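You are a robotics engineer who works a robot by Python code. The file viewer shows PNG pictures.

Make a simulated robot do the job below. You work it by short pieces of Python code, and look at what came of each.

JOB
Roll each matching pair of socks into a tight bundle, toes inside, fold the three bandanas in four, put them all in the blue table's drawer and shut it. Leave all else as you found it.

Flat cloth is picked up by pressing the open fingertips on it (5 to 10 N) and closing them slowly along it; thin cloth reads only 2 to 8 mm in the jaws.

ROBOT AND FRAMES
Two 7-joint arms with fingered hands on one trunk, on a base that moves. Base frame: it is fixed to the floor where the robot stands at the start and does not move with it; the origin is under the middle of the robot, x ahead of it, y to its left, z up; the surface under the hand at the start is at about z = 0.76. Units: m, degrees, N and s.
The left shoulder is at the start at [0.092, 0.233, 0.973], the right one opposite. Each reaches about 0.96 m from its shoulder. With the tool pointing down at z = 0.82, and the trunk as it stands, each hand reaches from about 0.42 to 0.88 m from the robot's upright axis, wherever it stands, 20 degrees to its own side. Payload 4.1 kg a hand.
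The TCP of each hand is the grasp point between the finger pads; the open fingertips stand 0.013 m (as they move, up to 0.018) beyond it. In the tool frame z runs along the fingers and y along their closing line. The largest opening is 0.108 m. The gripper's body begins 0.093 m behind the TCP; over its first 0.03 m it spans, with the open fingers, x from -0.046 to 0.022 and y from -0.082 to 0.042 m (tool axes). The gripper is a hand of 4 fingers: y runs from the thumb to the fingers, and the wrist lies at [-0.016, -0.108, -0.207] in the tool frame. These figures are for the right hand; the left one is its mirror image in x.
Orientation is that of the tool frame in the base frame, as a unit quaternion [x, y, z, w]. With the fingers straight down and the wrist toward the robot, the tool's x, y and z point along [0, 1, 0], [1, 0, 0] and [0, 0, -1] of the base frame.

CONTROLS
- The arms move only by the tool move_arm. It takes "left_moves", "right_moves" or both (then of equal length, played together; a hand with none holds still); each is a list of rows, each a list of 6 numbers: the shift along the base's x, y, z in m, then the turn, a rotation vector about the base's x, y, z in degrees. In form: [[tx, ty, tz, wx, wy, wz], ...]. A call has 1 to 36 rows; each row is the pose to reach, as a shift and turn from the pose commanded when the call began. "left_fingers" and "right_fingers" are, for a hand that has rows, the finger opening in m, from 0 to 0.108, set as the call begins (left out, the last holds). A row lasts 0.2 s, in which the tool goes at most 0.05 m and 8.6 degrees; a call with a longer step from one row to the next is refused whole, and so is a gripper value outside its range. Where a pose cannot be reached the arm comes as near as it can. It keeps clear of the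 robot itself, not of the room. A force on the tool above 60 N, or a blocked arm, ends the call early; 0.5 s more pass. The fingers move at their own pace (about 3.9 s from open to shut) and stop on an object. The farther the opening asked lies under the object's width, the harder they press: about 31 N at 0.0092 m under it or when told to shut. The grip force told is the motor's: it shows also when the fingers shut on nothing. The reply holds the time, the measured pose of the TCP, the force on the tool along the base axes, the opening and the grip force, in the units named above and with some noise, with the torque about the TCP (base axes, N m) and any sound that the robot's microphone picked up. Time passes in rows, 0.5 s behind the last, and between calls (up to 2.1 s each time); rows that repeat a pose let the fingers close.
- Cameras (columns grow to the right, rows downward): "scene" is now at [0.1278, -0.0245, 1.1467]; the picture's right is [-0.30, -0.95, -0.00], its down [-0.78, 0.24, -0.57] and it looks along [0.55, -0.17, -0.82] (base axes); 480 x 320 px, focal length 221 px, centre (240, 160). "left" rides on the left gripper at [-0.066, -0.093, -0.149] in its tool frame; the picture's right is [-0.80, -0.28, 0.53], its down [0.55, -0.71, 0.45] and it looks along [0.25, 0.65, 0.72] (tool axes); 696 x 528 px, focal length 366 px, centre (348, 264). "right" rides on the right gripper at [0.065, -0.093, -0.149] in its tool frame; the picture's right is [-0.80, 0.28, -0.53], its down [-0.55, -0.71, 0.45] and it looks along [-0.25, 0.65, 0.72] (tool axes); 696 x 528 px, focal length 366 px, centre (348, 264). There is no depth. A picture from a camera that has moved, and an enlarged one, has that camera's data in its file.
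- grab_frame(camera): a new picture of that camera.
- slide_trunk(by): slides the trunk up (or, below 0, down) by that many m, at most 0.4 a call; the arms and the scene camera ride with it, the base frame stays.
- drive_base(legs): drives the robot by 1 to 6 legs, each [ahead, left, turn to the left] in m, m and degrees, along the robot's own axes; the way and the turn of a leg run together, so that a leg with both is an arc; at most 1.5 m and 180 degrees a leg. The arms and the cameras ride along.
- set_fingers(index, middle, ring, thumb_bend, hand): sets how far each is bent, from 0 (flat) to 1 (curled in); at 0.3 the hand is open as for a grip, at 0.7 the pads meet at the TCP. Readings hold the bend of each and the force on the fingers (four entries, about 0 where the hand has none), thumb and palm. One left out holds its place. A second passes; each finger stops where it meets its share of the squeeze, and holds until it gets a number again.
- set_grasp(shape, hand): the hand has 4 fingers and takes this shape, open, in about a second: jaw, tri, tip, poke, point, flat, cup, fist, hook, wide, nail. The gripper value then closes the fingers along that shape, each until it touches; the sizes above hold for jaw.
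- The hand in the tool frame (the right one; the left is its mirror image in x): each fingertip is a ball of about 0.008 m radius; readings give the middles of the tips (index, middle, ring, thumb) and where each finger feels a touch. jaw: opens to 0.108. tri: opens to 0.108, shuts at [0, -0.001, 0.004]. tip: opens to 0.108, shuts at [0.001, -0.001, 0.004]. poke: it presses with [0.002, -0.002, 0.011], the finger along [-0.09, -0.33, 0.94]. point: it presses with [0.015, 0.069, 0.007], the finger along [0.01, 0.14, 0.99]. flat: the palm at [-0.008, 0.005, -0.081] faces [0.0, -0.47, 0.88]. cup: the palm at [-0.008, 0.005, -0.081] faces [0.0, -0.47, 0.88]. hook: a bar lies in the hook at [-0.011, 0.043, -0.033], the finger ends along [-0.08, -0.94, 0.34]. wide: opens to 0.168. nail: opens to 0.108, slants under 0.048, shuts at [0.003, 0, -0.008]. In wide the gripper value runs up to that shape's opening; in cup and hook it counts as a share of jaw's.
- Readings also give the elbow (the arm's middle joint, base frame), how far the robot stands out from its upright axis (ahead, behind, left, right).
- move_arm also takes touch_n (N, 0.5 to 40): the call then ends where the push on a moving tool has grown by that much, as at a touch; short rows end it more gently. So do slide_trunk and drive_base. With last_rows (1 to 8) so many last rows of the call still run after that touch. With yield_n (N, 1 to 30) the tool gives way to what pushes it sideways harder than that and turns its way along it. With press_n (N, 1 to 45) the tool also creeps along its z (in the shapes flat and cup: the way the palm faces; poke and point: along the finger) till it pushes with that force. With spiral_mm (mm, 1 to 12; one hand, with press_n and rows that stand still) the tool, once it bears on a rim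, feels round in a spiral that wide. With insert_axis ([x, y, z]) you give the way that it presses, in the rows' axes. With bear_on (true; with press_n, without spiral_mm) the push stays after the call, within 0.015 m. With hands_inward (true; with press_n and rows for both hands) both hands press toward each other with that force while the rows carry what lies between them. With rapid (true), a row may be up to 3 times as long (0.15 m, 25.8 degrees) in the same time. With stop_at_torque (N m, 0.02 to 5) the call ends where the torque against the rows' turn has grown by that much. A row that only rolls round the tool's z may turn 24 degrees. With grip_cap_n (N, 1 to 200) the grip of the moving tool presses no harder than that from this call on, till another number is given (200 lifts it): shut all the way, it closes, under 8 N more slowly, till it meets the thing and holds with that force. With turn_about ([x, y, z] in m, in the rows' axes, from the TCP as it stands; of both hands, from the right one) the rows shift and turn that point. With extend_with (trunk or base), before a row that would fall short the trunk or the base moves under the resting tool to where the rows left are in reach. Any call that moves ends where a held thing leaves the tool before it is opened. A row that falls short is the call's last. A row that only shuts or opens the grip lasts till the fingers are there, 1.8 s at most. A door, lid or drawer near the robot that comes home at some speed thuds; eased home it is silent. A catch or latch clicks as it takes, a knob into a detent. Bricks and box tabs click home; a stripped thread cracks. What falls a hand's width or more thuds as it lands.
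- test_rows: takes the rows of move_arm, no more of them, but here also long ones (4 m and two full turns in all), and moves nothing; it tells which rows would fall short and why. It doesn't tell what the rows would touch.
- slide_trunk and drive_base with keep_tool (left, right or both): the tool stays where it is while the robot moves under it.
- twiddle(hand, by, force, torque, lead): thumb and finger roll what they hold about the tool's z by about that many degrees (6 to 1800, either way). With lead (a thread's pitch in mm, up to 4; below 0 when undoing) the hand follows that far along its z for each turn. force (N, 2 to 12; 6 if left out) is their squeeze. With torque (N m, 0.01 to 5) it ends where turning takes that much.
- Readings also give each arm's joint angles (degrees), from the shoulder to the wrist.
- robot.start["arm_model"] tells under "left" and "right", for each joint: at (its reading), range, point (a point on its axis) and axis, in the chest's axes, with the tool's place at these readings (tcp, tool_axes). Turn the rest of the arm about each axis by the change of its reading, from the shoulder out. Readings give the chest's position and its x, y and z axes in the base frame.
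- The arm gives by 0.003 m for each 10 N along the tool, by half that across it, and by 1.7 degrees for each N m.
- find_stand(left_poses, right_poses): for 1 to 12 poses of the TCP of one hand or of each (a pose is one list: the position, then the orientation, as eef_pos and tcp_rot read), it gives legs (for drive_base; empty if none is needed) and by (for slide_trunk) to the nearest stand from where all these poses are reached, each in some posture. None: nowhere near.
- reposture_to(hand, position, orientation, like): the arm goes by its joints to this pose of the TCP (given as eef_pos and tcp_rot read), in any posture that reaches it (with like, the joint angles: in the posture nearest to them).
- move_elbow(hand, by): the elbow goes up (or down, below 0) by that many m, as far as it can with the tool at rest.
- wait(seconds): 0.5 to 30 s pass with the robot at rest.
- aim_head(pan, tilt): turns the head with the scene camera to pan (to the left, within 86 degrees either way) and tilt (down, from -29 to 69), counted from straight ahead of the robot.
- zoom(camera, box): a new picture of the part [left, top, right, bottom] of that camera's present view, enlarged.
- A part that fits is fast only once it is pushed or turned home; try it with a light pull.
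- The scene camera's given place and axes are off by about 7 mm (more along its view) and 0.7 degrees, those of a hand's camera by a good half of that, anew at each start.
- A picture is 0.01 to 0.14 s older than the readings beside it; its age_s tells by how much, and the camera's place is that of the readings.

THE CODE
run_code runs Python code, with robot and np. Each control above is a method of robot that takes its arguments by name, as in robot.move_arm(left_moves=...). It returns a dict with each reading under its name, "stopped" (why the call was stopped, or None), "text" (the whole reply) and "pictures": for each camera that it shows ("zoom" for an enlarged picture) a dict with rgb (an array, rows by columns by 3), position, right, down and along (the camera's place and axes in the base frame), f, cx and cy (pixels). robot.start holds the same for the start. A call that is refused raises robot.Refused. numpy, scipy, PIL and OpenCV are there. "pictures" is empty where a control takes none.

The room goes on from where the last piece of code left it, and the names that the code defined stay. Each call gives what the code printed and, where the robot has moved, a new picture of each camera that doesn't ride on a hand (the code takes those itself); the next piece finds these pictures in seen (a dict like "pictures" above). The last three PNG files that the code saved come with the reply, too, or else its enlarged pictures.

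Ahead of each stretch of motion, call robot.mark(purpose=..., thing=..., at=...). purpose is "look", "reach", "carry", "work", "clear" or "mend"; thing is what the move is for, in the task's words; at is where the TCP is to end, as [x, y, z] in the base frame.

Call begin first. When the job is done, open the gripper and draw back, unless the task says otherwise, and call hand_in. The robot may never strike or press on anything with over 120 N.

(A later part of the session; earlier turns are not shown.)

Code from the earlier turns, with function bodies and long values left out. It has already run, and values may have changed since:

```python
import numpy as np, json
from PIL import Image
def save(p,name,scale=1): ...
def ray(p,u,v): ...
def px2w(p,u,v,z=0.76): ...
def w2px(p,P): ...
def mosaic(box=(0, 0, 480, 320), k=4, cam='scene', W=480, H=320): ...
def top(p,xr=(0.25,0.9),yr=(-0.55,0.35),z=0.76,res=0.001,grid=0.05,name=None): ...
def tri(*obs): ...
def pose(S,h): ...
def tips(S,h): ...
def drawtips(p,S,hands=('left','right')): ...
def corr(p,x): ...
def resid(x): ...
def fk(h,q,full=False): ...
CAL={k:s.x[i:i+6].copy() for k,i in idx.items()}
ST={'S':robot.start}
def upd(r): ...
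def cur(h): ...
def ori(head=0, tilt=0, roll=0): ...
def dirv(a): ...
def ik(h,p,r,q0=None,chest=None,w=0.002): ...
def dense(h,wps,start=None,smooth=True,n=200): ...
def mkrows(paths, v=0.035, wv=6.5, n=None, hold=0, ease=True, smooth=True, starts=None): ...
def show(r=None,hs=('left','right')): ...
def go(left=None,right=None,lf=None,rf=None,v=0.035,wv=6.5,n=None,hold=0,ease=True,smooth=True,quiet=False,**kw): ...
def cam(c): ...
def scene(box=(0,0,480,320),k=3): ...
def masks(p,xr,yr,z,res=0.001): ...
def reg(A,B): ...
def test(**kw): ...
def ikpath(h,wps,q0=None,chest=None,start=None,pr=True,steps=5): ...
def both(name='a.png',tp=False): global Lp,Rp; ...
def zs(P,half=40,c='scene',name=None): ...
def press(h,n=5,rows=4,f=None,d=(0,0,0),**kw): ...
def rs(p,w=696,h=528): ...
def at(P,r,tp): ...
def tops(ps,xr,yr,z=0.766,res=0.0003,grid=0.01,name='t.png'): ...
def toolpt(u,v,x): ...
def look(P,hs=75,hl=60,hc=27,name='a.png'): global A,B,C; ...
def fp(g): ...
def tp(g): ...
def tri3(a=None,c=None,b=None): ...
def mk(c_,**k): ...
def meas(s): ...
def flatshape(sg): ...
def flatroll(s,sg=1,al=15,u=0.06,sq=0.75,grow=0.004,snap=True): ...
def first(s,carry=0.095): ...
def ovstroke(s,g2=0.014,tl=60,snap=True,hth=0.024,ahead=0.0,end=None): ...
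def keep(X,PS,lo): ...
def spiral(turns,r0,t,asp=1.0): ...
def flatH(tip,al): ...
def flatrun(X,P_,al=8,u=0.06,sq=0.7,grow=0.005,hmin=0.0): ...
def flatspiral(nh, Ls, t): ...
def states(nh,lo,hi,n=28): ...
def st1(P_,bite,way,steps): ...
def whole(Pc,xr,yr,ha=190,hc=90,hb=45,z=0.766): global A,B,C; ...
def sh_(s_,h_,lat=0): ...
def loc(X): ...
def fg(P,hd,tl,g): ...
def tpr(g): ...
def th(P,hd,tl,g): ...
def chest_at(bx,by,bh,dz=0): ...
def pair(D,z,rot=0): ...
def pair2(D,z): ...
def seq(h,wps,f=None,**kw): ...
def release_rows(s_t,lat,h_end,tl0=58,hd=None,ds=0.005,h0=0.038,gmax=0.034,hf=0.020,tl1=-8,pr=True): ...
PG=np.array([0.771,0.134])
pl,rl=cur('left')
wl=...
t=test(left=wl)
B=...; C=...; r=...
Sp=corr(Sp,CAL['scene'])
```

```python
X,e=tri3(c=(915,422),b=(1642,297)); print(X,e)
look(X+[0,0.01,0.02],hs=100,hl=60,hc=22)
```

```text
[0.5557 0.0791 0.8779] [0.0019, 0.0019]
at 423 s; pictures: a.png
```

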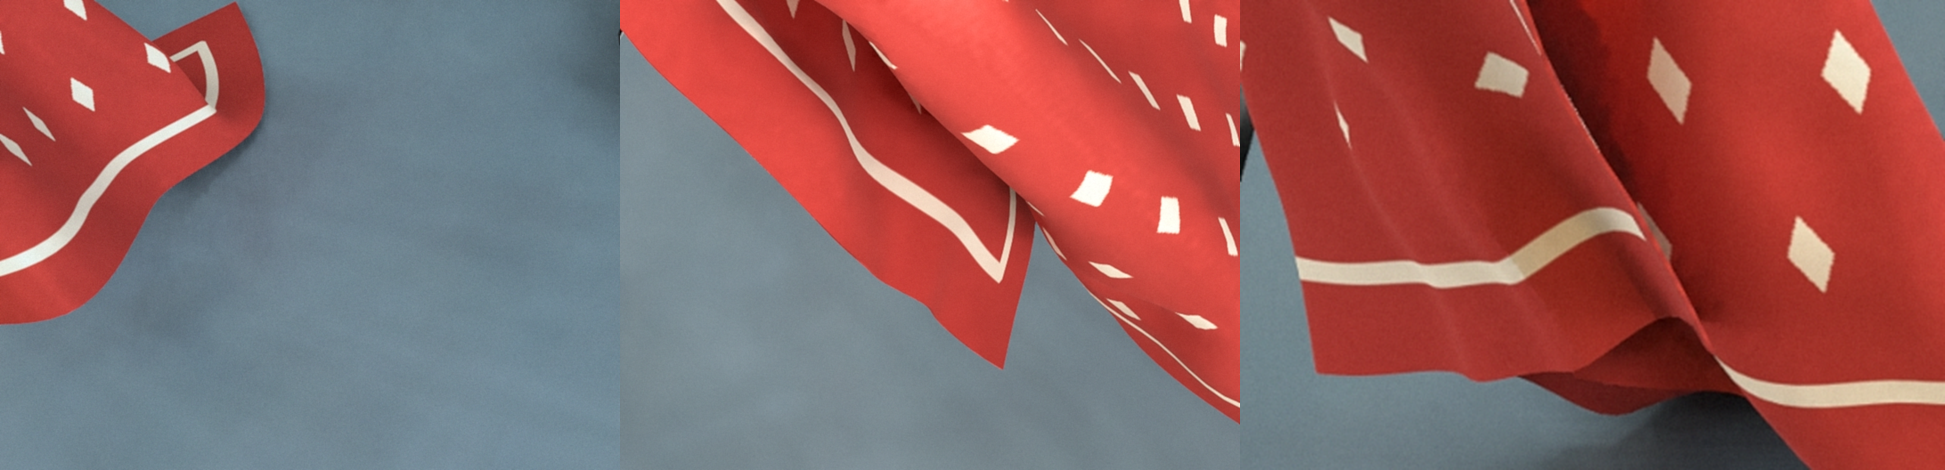

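```python
def epi(p1,uv,p2,zs_=(0.80,0.84,0.86,0.88,0.90,0.92)):
    out=[]
    for z in zs_:
        X=px2w(p1,*uv,z); out.append((X,w2px(p2,X)))
    return out
def cuv(c): return ((c[0]-620)*696/620,c[1]*528/470)
for c in [(1003,369),(1000,280),(930,308),(700,110),(1035,225)]:
    print(c,[(np.round(X,3).tolist(),[int(1240+uv[0]*705/480),int(uv[1]*470/320)]) for X,uv in epi(C,cuv(c),B,(0.85,0.87,0.89,0.92,0.96))])
for hd,rl_ in [(-90,55),(-65,55),(-45,55),(-30,55)]:
    for P in([0.54,0.07,0.87],[0.62,-0.02,0.88]):
        q,e,ea=ik('right',P,ori(hd,0,rl_)); el=fk('right',q,True)[2][3]+ST['S']['chest position']; print(hd,P,np.round(q).astype(int),round(e,3),round(ea),np.round(el,2))
```

```text
(1003, 369) [([0.551, 0.082, 0.85], [1749, 469]), ([0.554, 0.078, 0.87], [1725, 365]), ([0.558, 0.074, 0.89], [1701, 255]), ([0.562, 0.069, 0.92], [1660, 74]), ([0.569, 0.061, 0.96], [1600, -198])]
(1000, 280) [([0.569, 0.09, 0.85], [1700, 420]), ([0.571, 0.086, 0.87], [1678, 319]), ([0.574, 0.082, 0.89], [1655, 211]), ([0.577, 0.076, 0.92], [1616, 34]), ([0.582, 0.068, 0.96], [1558, -231])]
(930, 308) [([0.553, 0.103, 0.85], [1634, 484]), ([0.556, 0.098, 0.87], [1612, 379]), ([0.559, 0.093, 0.89], [1589, 268]), ([0.564, 0.086, 0.92], [1551, 86]), ([0.57, 0.077, 0.96], [1494, -188])]
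(700, 110) [([0.56, 0.181, 0.85], [1188, 536]), ([0.563, 0.173, 0.87], [1172, 429]), ([0.565, 0.164, 0.89], [1155, 314]), ([0.57, 0.152, 0.92], [1128, 127]), ([0.575, 0.136, 0.96], [1087, -154])]
(1035, 225) [([0.586, 0.088, 0.85], [1711, 367]), ([0.587, 0.084, 0.87], [1689, 268]), ([0.589, 0.08, 0.89], [1666, 163]), ([0.591, 0.074, 0.92], [1628, -8]), ([0.595, 0.066, 0.96], [1571, -268])]
-90 [0.54, 0.07, 0.87] [ 143    3 -119   93  -78   85   27] 0.0 0 [ 0.31 -0.03  1.23]
-90 [0.62, -0.02, 0.88] [ 132   19 -118   96  -95   89   22] 0.0 0 [ 0.38 -0.14  1.22]
-65 [0.54, 0.07, 0.87] [ 132   17 -105  111 -108   89   25] 0.0 0 [ 0.38 -0.13  1.22]
-65 [0.62, -0.02, 0.88] [ 121   35 -104  114 -122   89   12] 0.0 0 [ 0.41 -0.26  1.19]
-45 [0.54, 0.07, 0.87] [ 118   31  -94  123 -129   89   10] 0.0 0 [ 0.42 -0.23  1.18]
-45 [0.62, -0.02, 0.88] [ 112   48  -96  122 -136   77   -4] 0.0 0 [ 0.41 -0.36  1.16]
-30 [0.54, 0.07, 0.87] [ 110   41  -89  128 -139   79   -5] 0.0 0 [ 0.43 -0.31  1.14]
-30 [0.62, -0.02, 0.88] [ 106   57  -92  123 -141   61  -19] 0.0 0 [ 0.39 -0.42  1.13]
at 423 s; pictures: none, as the robot has not moved
```

```python
GP=np.array([0.580,0.086,0.890]); RG=ori(-74,0,55); zt=RG.apply([0,0,1])
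wr=[(np.array([0.50,-0.08,0.93]),ori(-45,0,45)),(GP-zt*0.075+[0,-0.01,0],ori(-70,0,54)),(GP-zt*0.06,RG)]
t=test(right=wr+[(GP,RG)])
if 'every row' in t['text']:
    robot.mark(purpose='reach',thing='red bandana',at=[float(x) for x in GP])
    r=go(right=wr,rf=0.04,v=0.035)
    print(tips(ST['S'],'right'))
    look(GP,hs=110,hl=70,hc=26)
```

```text
every row is in reach
right fingertips at the last pose, as now bent (base frame): [[0.603, 0.037, 0.896], [0.592, 0.034, 0.88], [0.579, 0.03, 0.867], [0.564, 0.137, 0.884]]
r p [0.5333 0.0727 0.9247] ori [-74.3  -0.2  54.8] F [-2.0, 1.7, 0.4] gap 0.0391 grip 0.2 ff [0.1, 0.0, 0.1, 0.1, 0.0, 0.1] q [133, 19, -98, 105, -100, 99, 20]
  | right joints allow a turn about the tool's z of: [230.0, -40.0]
[[0.5495 0.0483 0.9286]
 [0.5385 0.0442 0.9141]
 [0.5249 0.0414 0.9012]
 [0.5264 0.1004 0.9206]]
at 426 s; pictures: scene, a.png
```

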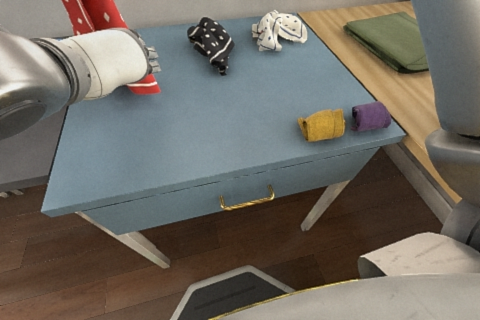

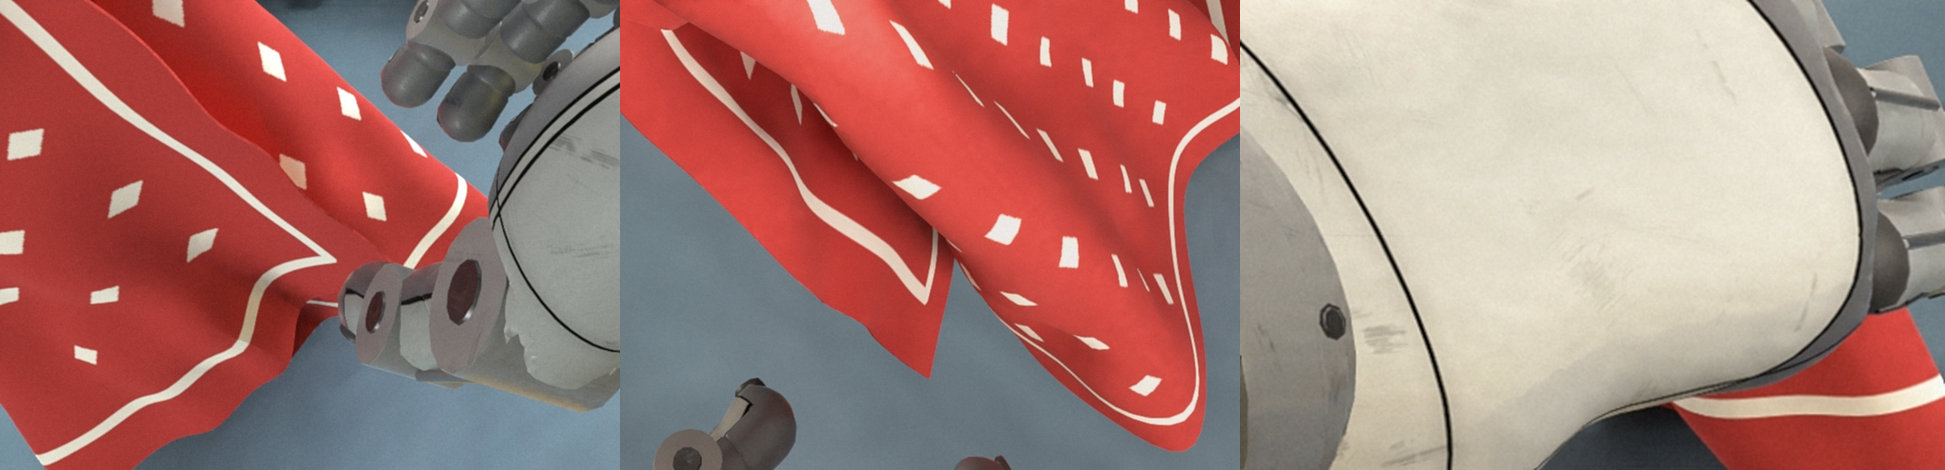

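```python
for k,v in dict(bc=dict(a=(335,260),c=(927,303)),bk=dict(a=(160,135),c=(806,195)),b3=dict(a=(272,272),c=(936,232)),lobe=dict(a=(462,185),c=(1165,423)),d=dict(a=(374,206),c=(1030,332))).items():
    print(k,tri3(**v))
```

```text
bc (array([0.5736, 0.0866, 0.8814]), [0.0005, 0.0005])
bk (array([0.5851, 0.1015, 0.9527]), [0.0042, 0.0042])
b3 (array([0.5922, 0.0949, 0.8785]), [0.003, 0.003])
lobe (array([0.5782, 0.0306, 0.8382]), [0.0001, 0.0001])
d (array([0.5815, 0.0629, 0.8704]), [0.0001, 0.0001])
at 426 s; pictures: none, as the robot has not moved
```

```python
GP=np.array([0.577,0.092,0.888])
robot.mark(purpose='reach',thing='red bandana',at=[float(x) for x in GP])
r=go(right=[(GP-zt*0.035,RG),(GP,RG)],rf=0.027,v=0.013)
look(GP,hs=90,hl=70,hc=26,name='a0.png')
r=go(right=[(GP+[0.001,-0.002,0],RG)],rf=0.0,n=6,ease=False,grip_cap_n=15)
print(r['right_fingertips'])
look(GP,hs=90,hl=70,hc=26)
```

```text
r p [0.5771 0.0922 0.8875] ori [-73.9   0.2  55. ] F [-1.4, 2.0, 2.1] gap 0.0259 grip 0.1 ff [0.0, 0.0, 0.1, 0.0, 0.0, 0.1] q [128, 15, -101, 98, -105, 96, 18]
  | right joints allow a turn about the tool's z of: [230.0, -20.0]
r p [0.5777 0.0899 0.8889] ori [-73.9  -0.3  55.3] F [-1.1, 2.7, 0.2] gap 0.0 grip 14.6 ff [0.0, 0.0, 0.1, 0.0, 0.0, 0.1] q [129, 15, -102, 98, -105, 96, 18]
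  | right joints allow a turn about the tool's z of: [230.0, -20.0]
[[0.0116, 0.0009, 0.0038], [-0.0093, 0.0051, 0.0054], [-0.0264, 0.0005, -0.0003], [0.001, -0.0069, 0.0036]]
at 431 s; pictures: scene, a0.png, a.png
```

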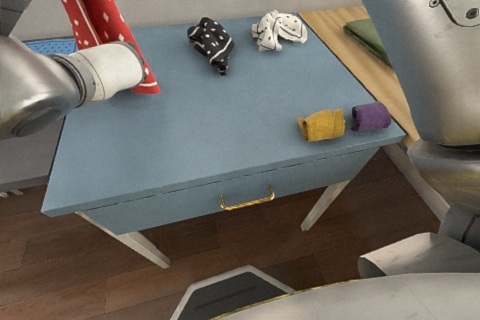

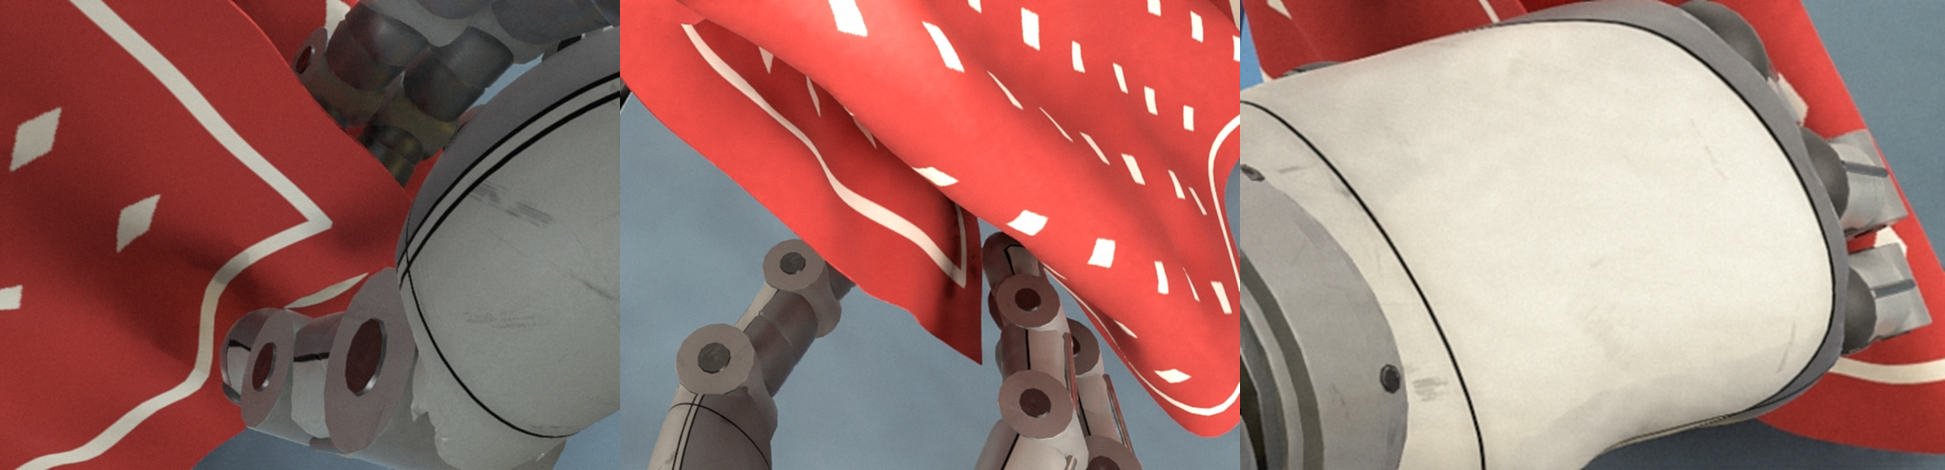

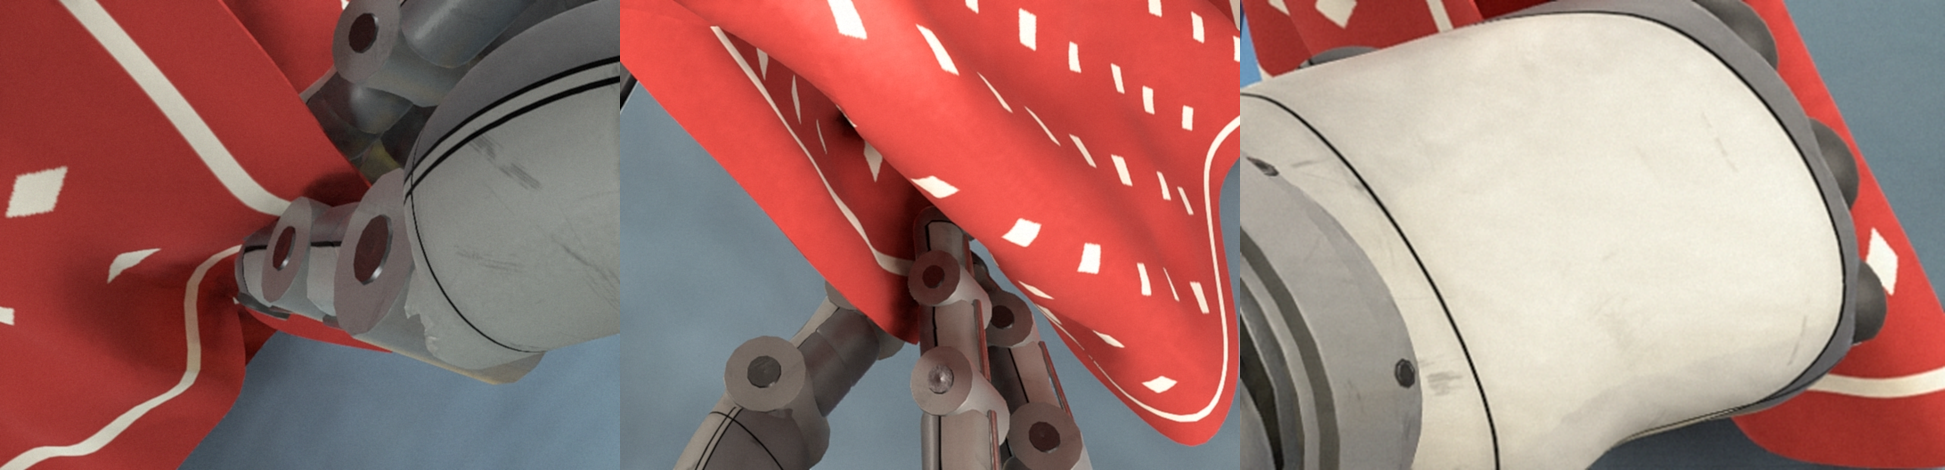

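```python
pl,rl=cur('left'); pr,rr=cur('right')
def circ(M,dirn,L): u=np.array(dirn,float); u/=np.linalg.norm(u); return np.array(M)+u*L/2,np.array(M)-u*L/2
a1,b1=circ([0.605,0.09,1.04],[0.2,0.42,0.88],0.258); a2,b2=circ([0.635,0.085,1.085],[0.1,0.85,0.5],0.258); a3,b3=circ([0.68,0.085,1.115],[0,1,0],0.262)
wl=[(a1,ori(42,-4)),(a2,ori(22,-10)),(a3,ori(0,-15,0))]
wr=[(b1,ori(-52,-4,42)),(b2,ori(-25,-10,24)),(b3,ori(0,-15,8))]
t=test(left=wl,right=wr); ikpath('left',wl); ikpath('right',wr)
if 'every row' in t['text']:
    robot.mark(purpose='carry',thing='red bandana',at=[float(x) for x in b3])
    r=go(left=wl,right=wr,v=0.03,wv=6)
    Lp=cam('left'); Rp=cam('right'); Sp=zs([0.68,0.085,0.88],75)
    Image.fromarray(np.hstack([rs(Rp,620,470),rs(Lp,620,470),rs(Sp,705,470)])).save('a.png'); A,C,B=Rp,Lp,Sp
```

```text
every row is in reach
left fingertips at the last pose, as now bent (base frame): [[0.684, 0.207, 1.111], [0.681, 0.225, 1.11], [0.681, 0.242, 1.115], [0.671, 0.214, 1.107]]
right fingertips at the last pose, as now bent (base frame): [[0.681, -0.034, 1.113], [0.686, -0.054, 1.109], [0.681, -0.073, 1.111], [0.674, -0.045, 1.109]]
l [0.6309 0.1444 1.154 ] [42. -4. -0.] [ 140   48 -107   67  -81   98 -103] err 0.000 0.0 elb [0.31 0.32 1.29]
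l [0.648  0.1956 1.1501] [ 22. -10.   0.] [ 138   61 -104   79  -87   83 -118] err 0.000 0.0 elb [0.29 0.4  1.27]
l [0.68  0.216 1.115] [  0. -15.   0.] [ 130   70 -100   85  -87   63 -137] err 0.000 0.0 elb [0.29 0.46 1.23]
r [0.5791 0.0356 0.926 ] [-52.  -4.  42.] [ 131   35 -102  111 -108   81  -10] err 0.000 0.0 elb [ 0.37 -0.24  1.25]
r [ 0.622  -0.0256  1.0199] [-25. -10.  24.] [ 132   54 -101  102  -99   66  -68] err 0.000 0.0 elb [ 0.33 -0.36  1.26]
r [ 0.68  -0.046  1.115] [ -0. -15.   8.] [ 130   55  -96   81  -87   62 -120] err 0.000 0.0 elb [ 0.34 -0.36  1.25]
l p [0.6799 0.2148 1.1156] ori [  0.  -15.   -0.3] F [-2.2, -3.2, 1.5] gap 0.0 grip 14.6 ff [0.0, 0.0, 0.1, 0.0, 0.0, 0.0] q [130, 71, -99, 85, -87, 64, -137]
r p [ 0.6804 -0.0462  1.1144] ori [ -0.2 -14.9   7.6] F [-1.0, 3.4, -0.5] gap 0.0 grip 15.0 ff [0.0, 0.0, 0.0, 0.0, 0.0, 0.1] q [131, 54, -97, 81, -87, 62, -120]
  | left joints allow a turn about the tool's z of: [20.0, -120.0] | right joints allow a turn about the tool's z of: [100.0, -40.0]
at 436 s; pictures: scene, a.png
```

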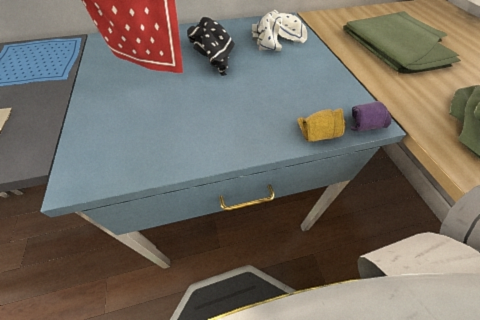

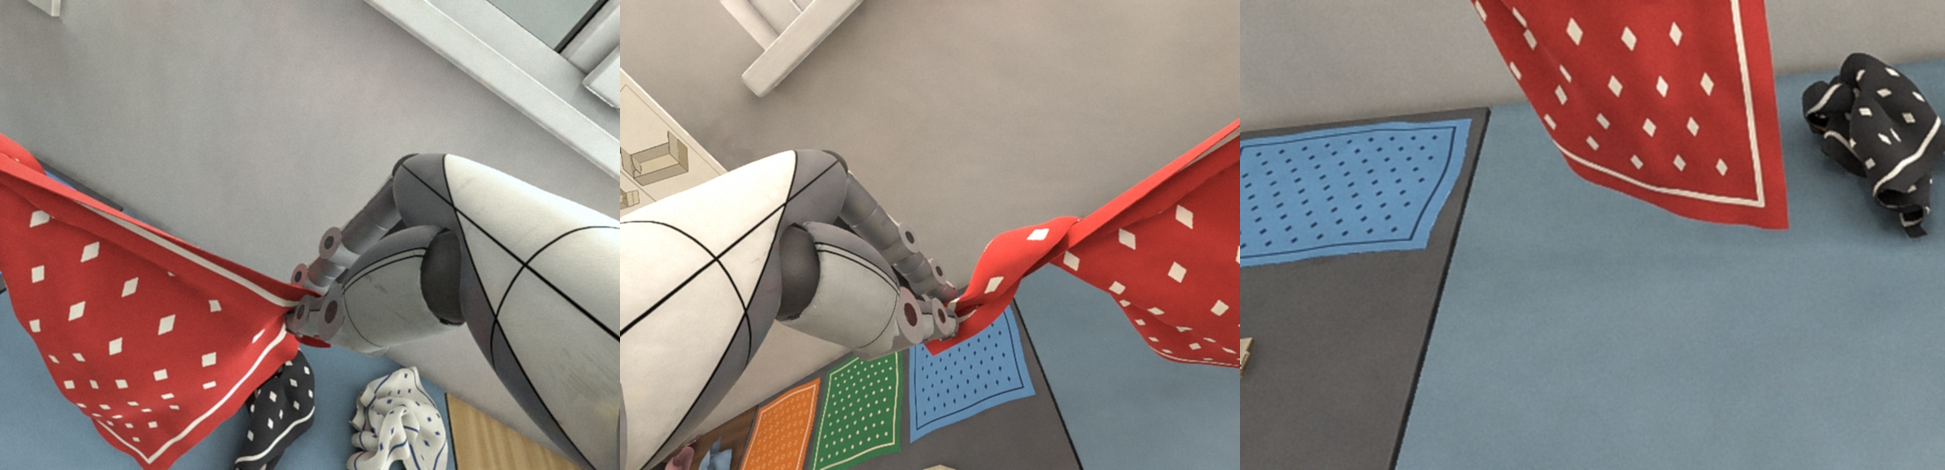

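```python
wl=[(np.array([0.665,0.215,1.06]),ori(3,-12,-15)),(np.array([0.645,0.15,0.97]),ori(8,-8,-38))]
wr=[(np.array([0.665,-0.02,1.145]),ori(0,-15,4)),(np.array([0.645,0.01,1.175]),ori(0,-15,0))]
wl2=[(np.array([0.635,0.165,0.965]),ori(10,-6,-42)),(np.array([0.61,0.23,0.95]),ori(15,0,-52))]
t=test(left=wl+wl2,right=wr+[wr[-1]]*2)
if 'every row' in t['text']:
    robot.mark(purpose='mend',thing='red bandana',at=[0.61,0.23,0.95])
    r=go(left=wl,right=wr,v=0.03,quiet=True)
    pl,rl=cur('left')
    r=go(left=[(pl+[0,0.001,0],rl)]+wl2,lf=0.04,v=0.014)
    Lp=cam('left'); Rp=cam('right'); Sp=zs([0.65,0.04,0.88],65)
    Image.fromarray(np.hstack([rs(Rp,620,470),rs(Lp,620,470),rs(Sp,705,470)])).save('a.png'); A,C,B=Rp,Lp,Sp
```

```text
every row is in reach
left fingertips at the last pose, as now bent (base frame): [[0.615, 0.222, 0.952], [0.609, 0.232, 0.938], [0.607, 0.246, 0.927], [0.601, 0.223, 0.946]]
right fingertips at the last pose, as now bent (base frame): [[0.648, 0.021, 1.172], [0.65, 0.001, 1.17], [0.645, -0.017, 1.175], [0.639, 0.011, 1.17]]
l p [0.6102 0.2282 0.9496] ori [ 14.8  -0.2 -51.5] F [0.2, -0.1, 1.1] gap 0.0409 grip 0.0 ff [0.0, 0.0, 0.0, 0.0, 0.1, 0.1] q [102, 94, -99, 112, -78, 22, -109]
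  | left joints allow a turn about the tool's z of: [10.0, -310.0]
at 442 s; pictures: scene, a.png
```

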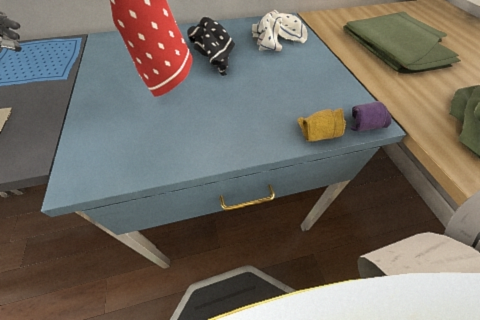

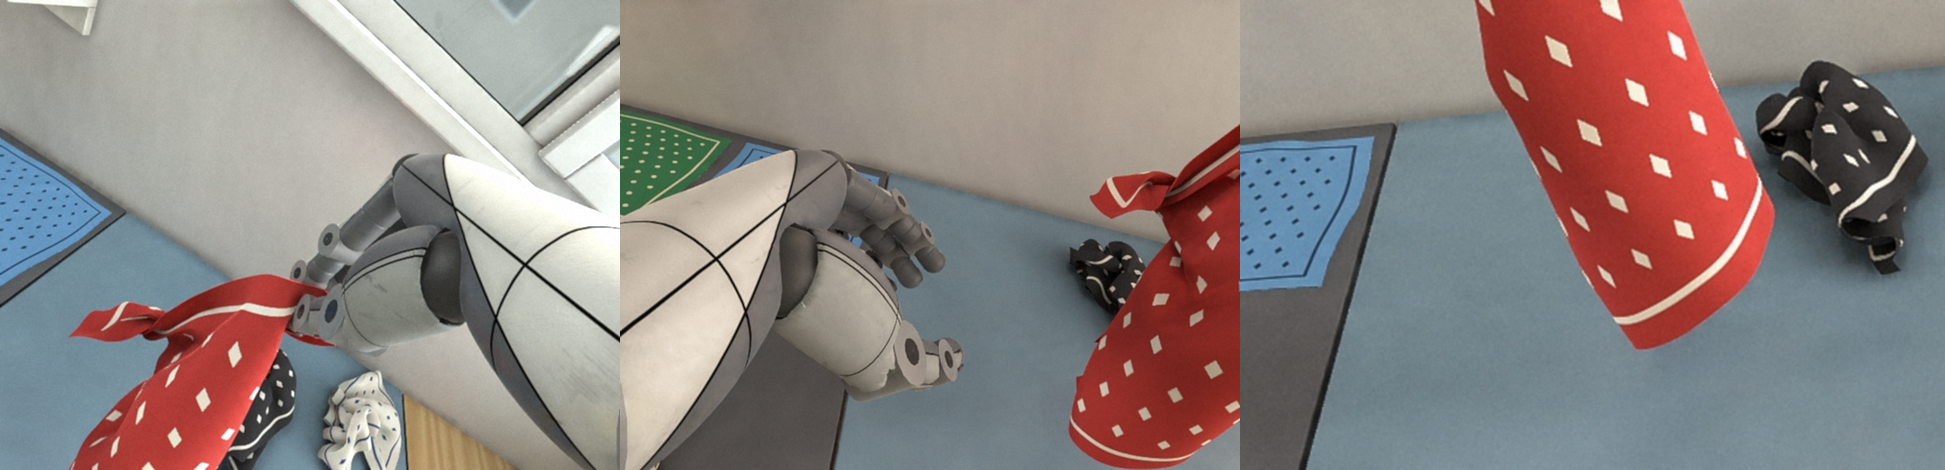

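```python
X,e=tri3(a=(160,320),c=(1165,200)); print(X,e)
A=zs(X,75,'right'); C=zs(X,75,'left')
Image.fromarray(np.hstack([rs(A,928,704),rs(C,928,704)])).save('a.png')
```

```text
[0.6908 0.0689 1.0121] [0.0062, 0.0062]
at 444 s; pictures: a.png
```

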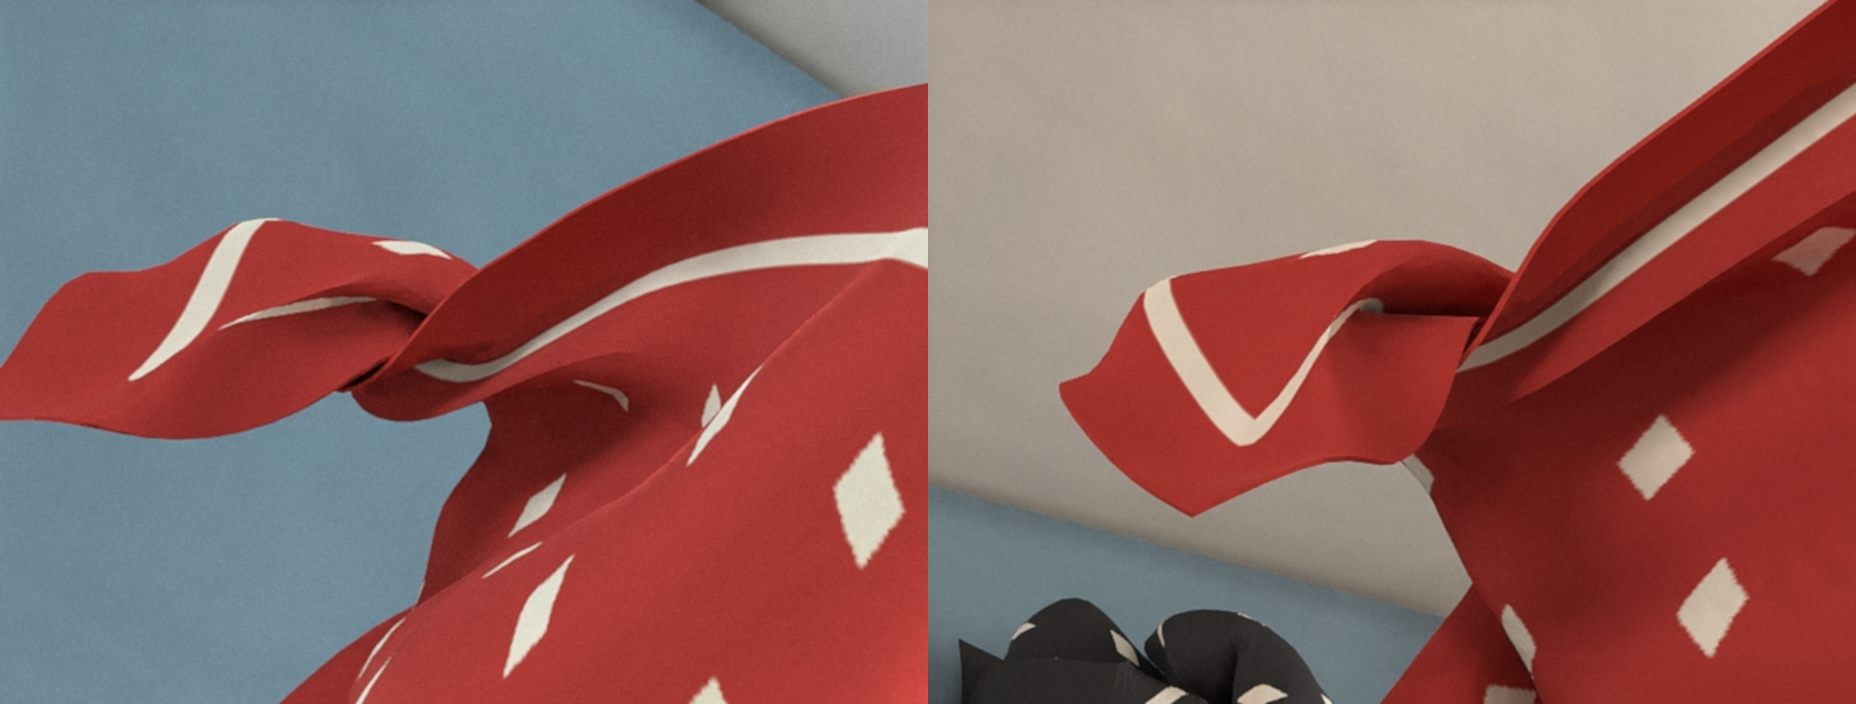

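```python
both('a0.png')
look([0.68,0.02,0.85],hs=110,hl=110,hc=45)
```

```text
at 444 s; pictures: a0.png, a.png
```

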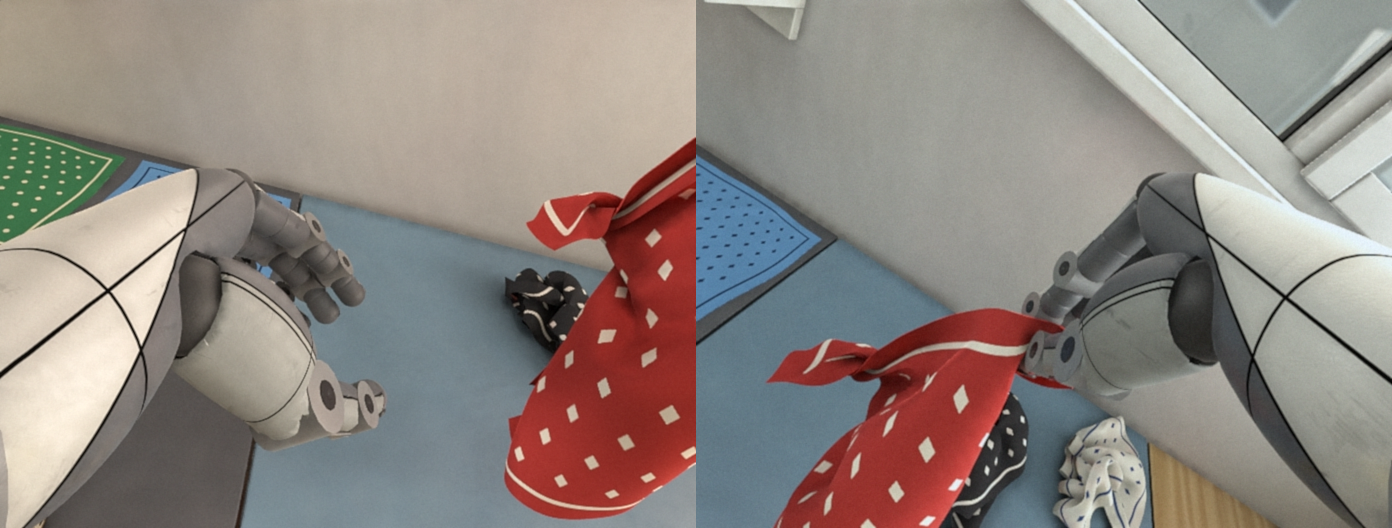

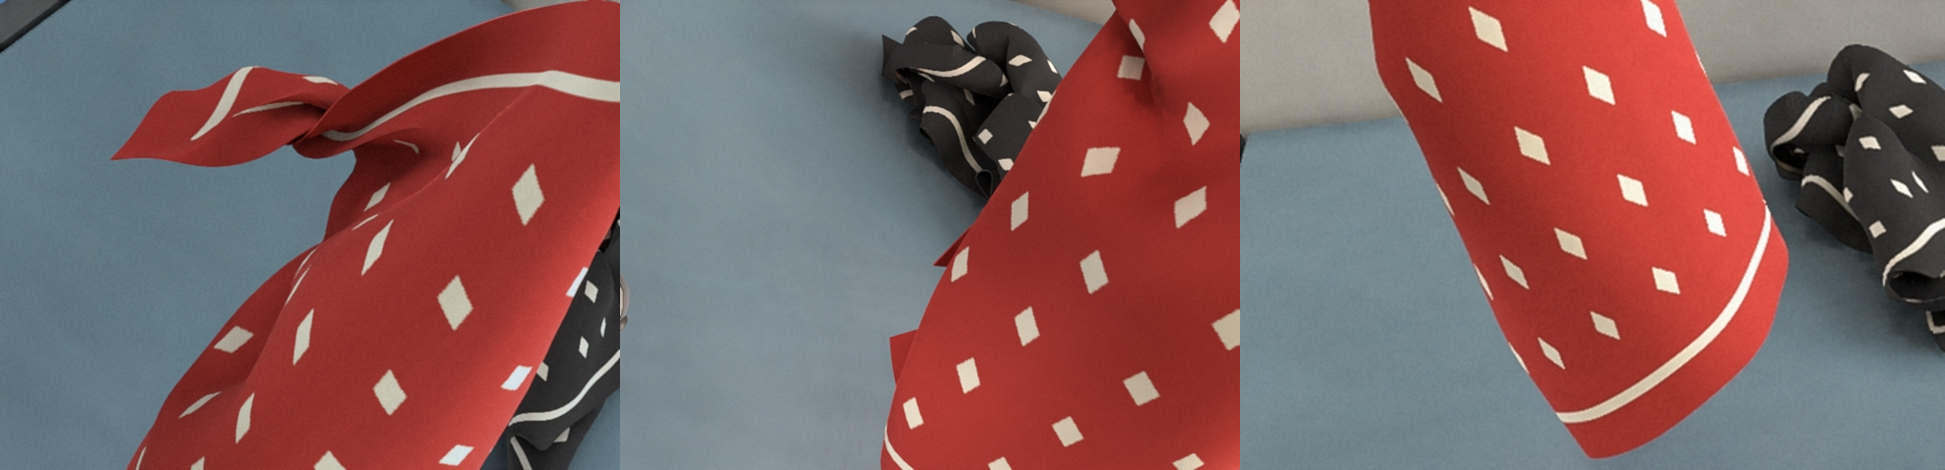

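```python
A=zs([0.69,0.095,1.0],75,'right'); C=zs([0.69,0.095,1.0],75,'left')
Image.fromarray(np.hstack([rs(A,928,704),rs(C,928,704)])).save('a.png')
def tri2(a,c): return tri((A,a[0]*0.75,a[1]*0.75),(C,(c[0]-928)*0.75,c[1]*0.75))
```

```text
at 444 s; pictures: a.png
```

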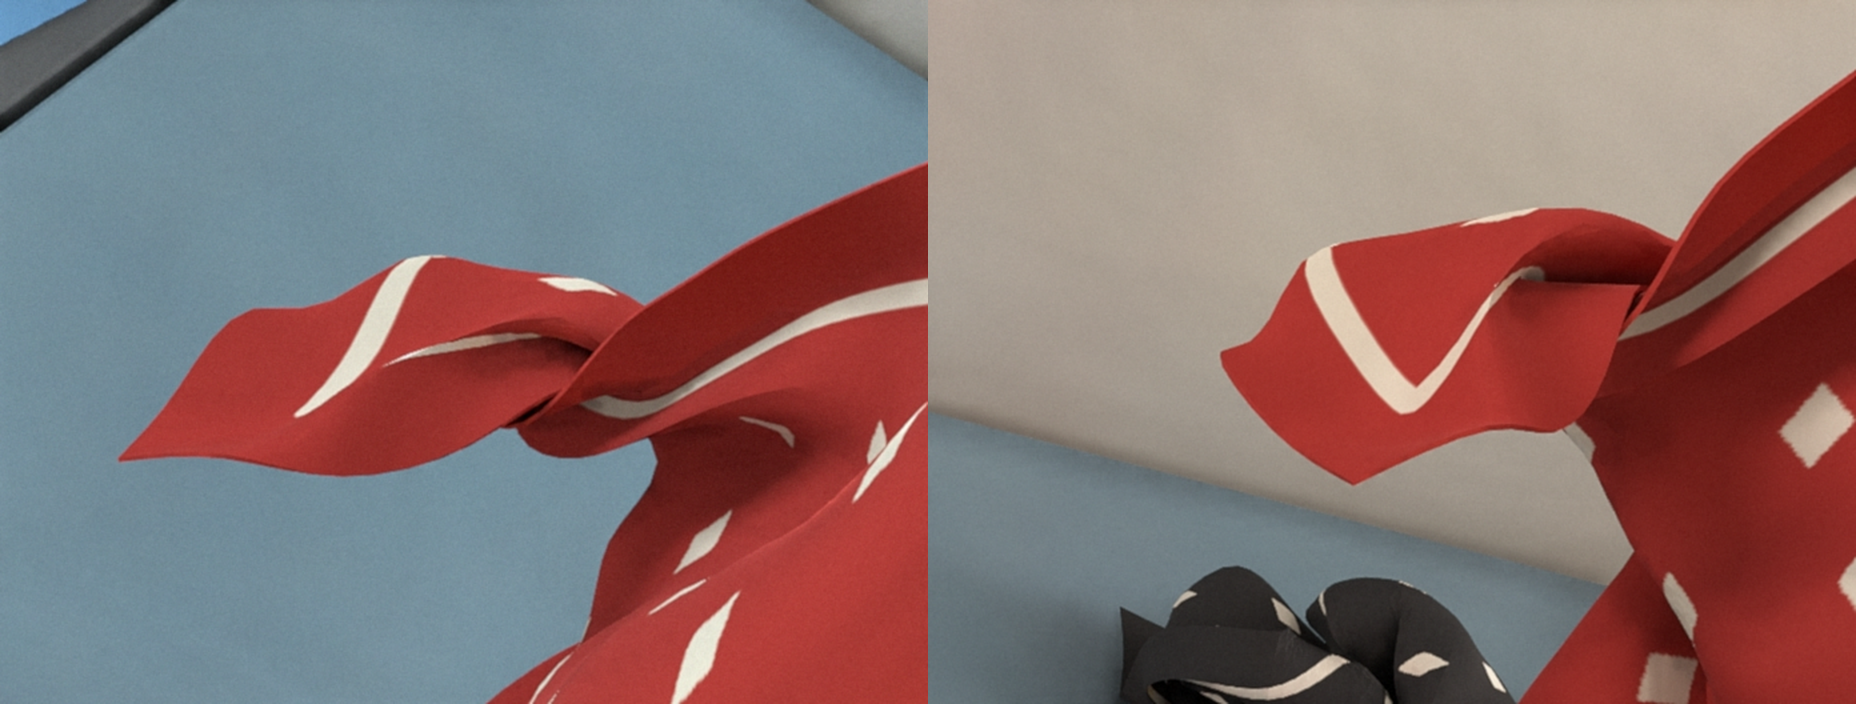

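```python
for nm,a,c in [('tip',(120,460),(1353,484)),('bcorner',(297,415),(1410,410)),('kink',(238,315),(1221,353)),('btop',(420,258),(1320,250)),('knot',(520,425),(1600,390))]:
    print(nm,tri2(a,c))
look(np.array([0.67,0.06,1.0]),0.25,0.25,0.25,'a.png')
```

```text
tip (array([0.6504, 0.1246, 1.0018]), [0.0004, 0.0004])
bcorner (array([0.6663, 0.1092, 1.0044]), [0.0005, 0.0005])
kink (array([0.6794, 0.1269, 0.9986]), [0.0006, 0.0006])
btop (array([0.6966, 0.1098, 1.0084]), [0.0004, 0.0004])
knot (array([0.6757, 0.0796, 1.0105]), [0.0016, 0.0016])
at 444 s; pictures: a.png
```

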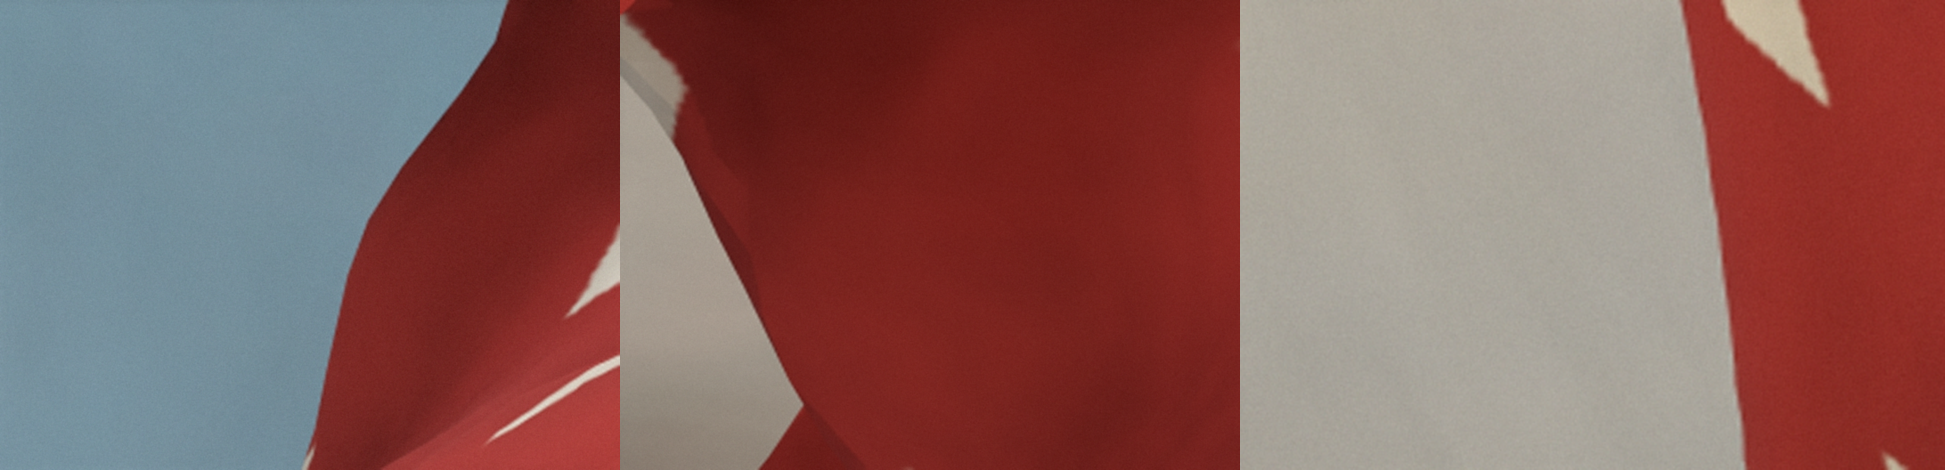

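```python
both('b.png'); S_=cam('scene'); save(S_,'s.png',3)
look(np.array([0.67,0.08,1.0]),130,130,50,'a.png')
```

```text
at 444 s; pictures: b.png, s.png, a.png
```

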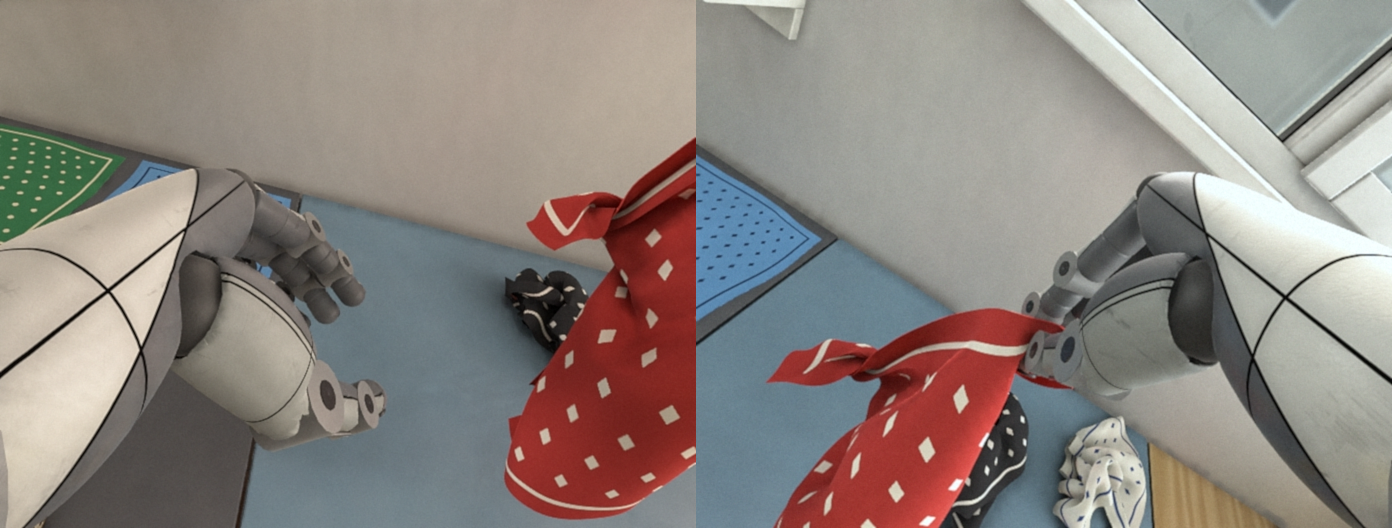

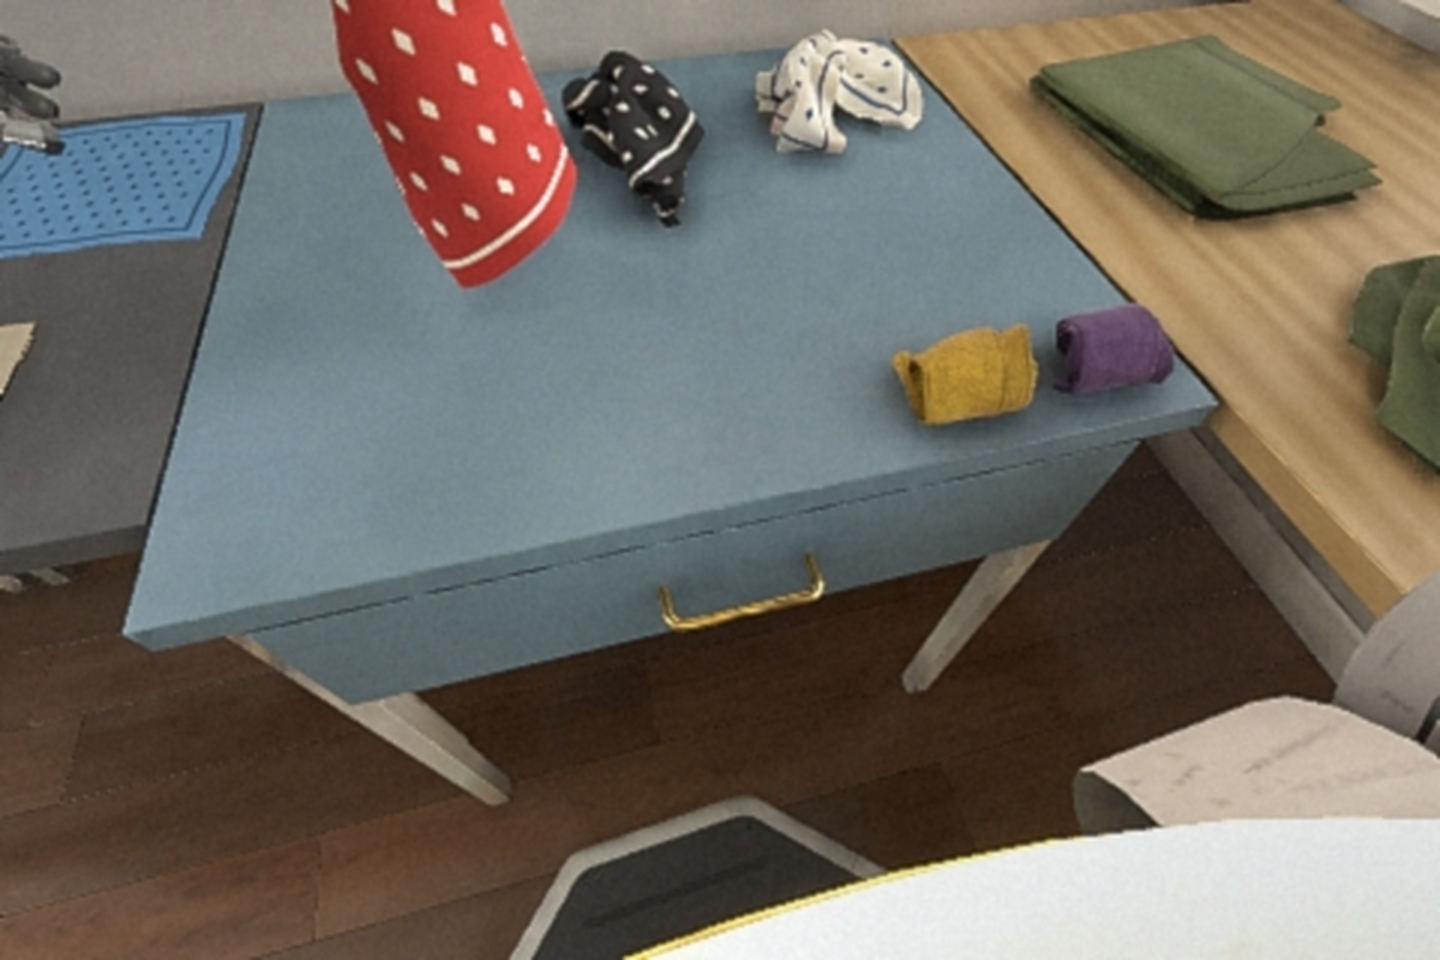

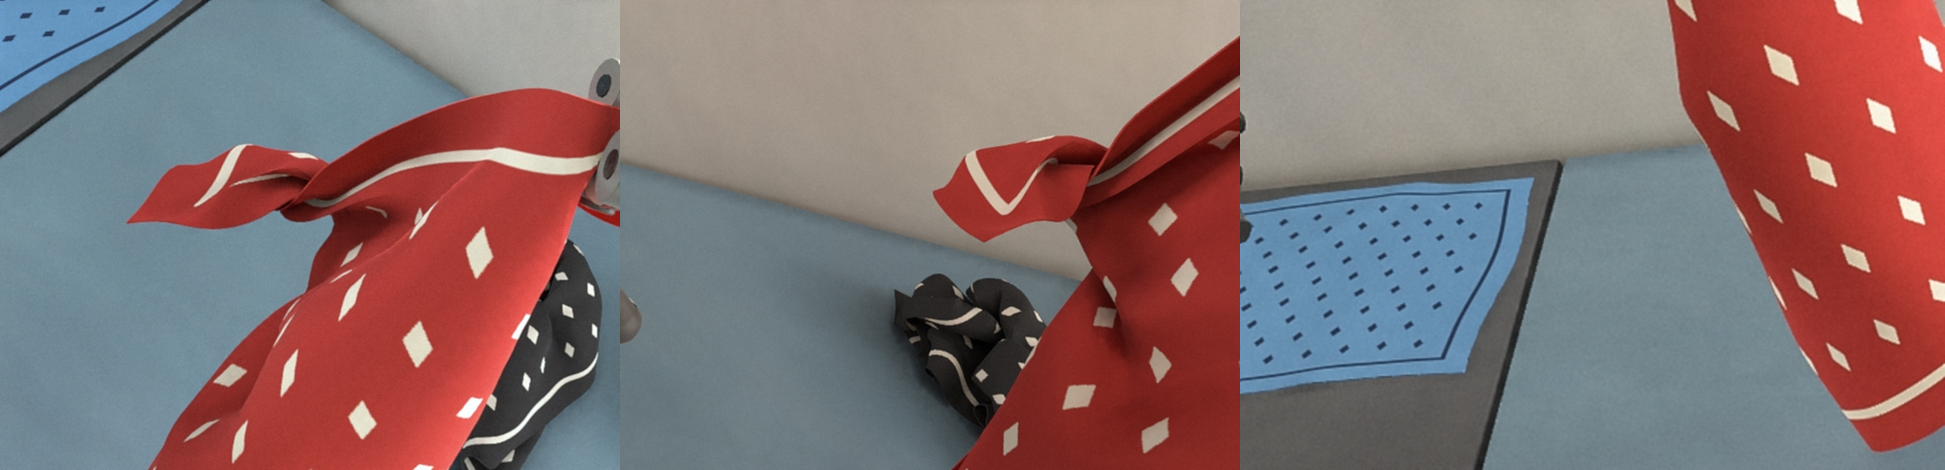

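```python
A=zs([0.68,0.075,1.01],55,c='right'); C=zs([0.68,0.075,1.01],55,c='left')
def brt(im,g=0.6): return (255*(np.clip(im,0,255)/255.)**g).astype(np.uint8)
Image.fromarray(np.hstack([brt(rs(A,928,704)),brt(rs(C,928,704))])).save('a.png')
print(A['position'],A['along'],A['right'],A['down']); print(C['position'],C['along'],C['right'],C['down'])
```

```text
[0.5157 0.077  1.2977] [ 0.8166 -0.2422 -0.5239] [ 0.1377 -0.7997  0.5844] [-0.5605 -0.5494 -0.6197]
[0.5023 0.2779 1.0929] [ 0.734  -0.2263 -0.6403] [-0.0418 -0.9561  0.29  ] [-0.6779 -0.1861 -0.7112]
at 444 s; pictures: a.png
```

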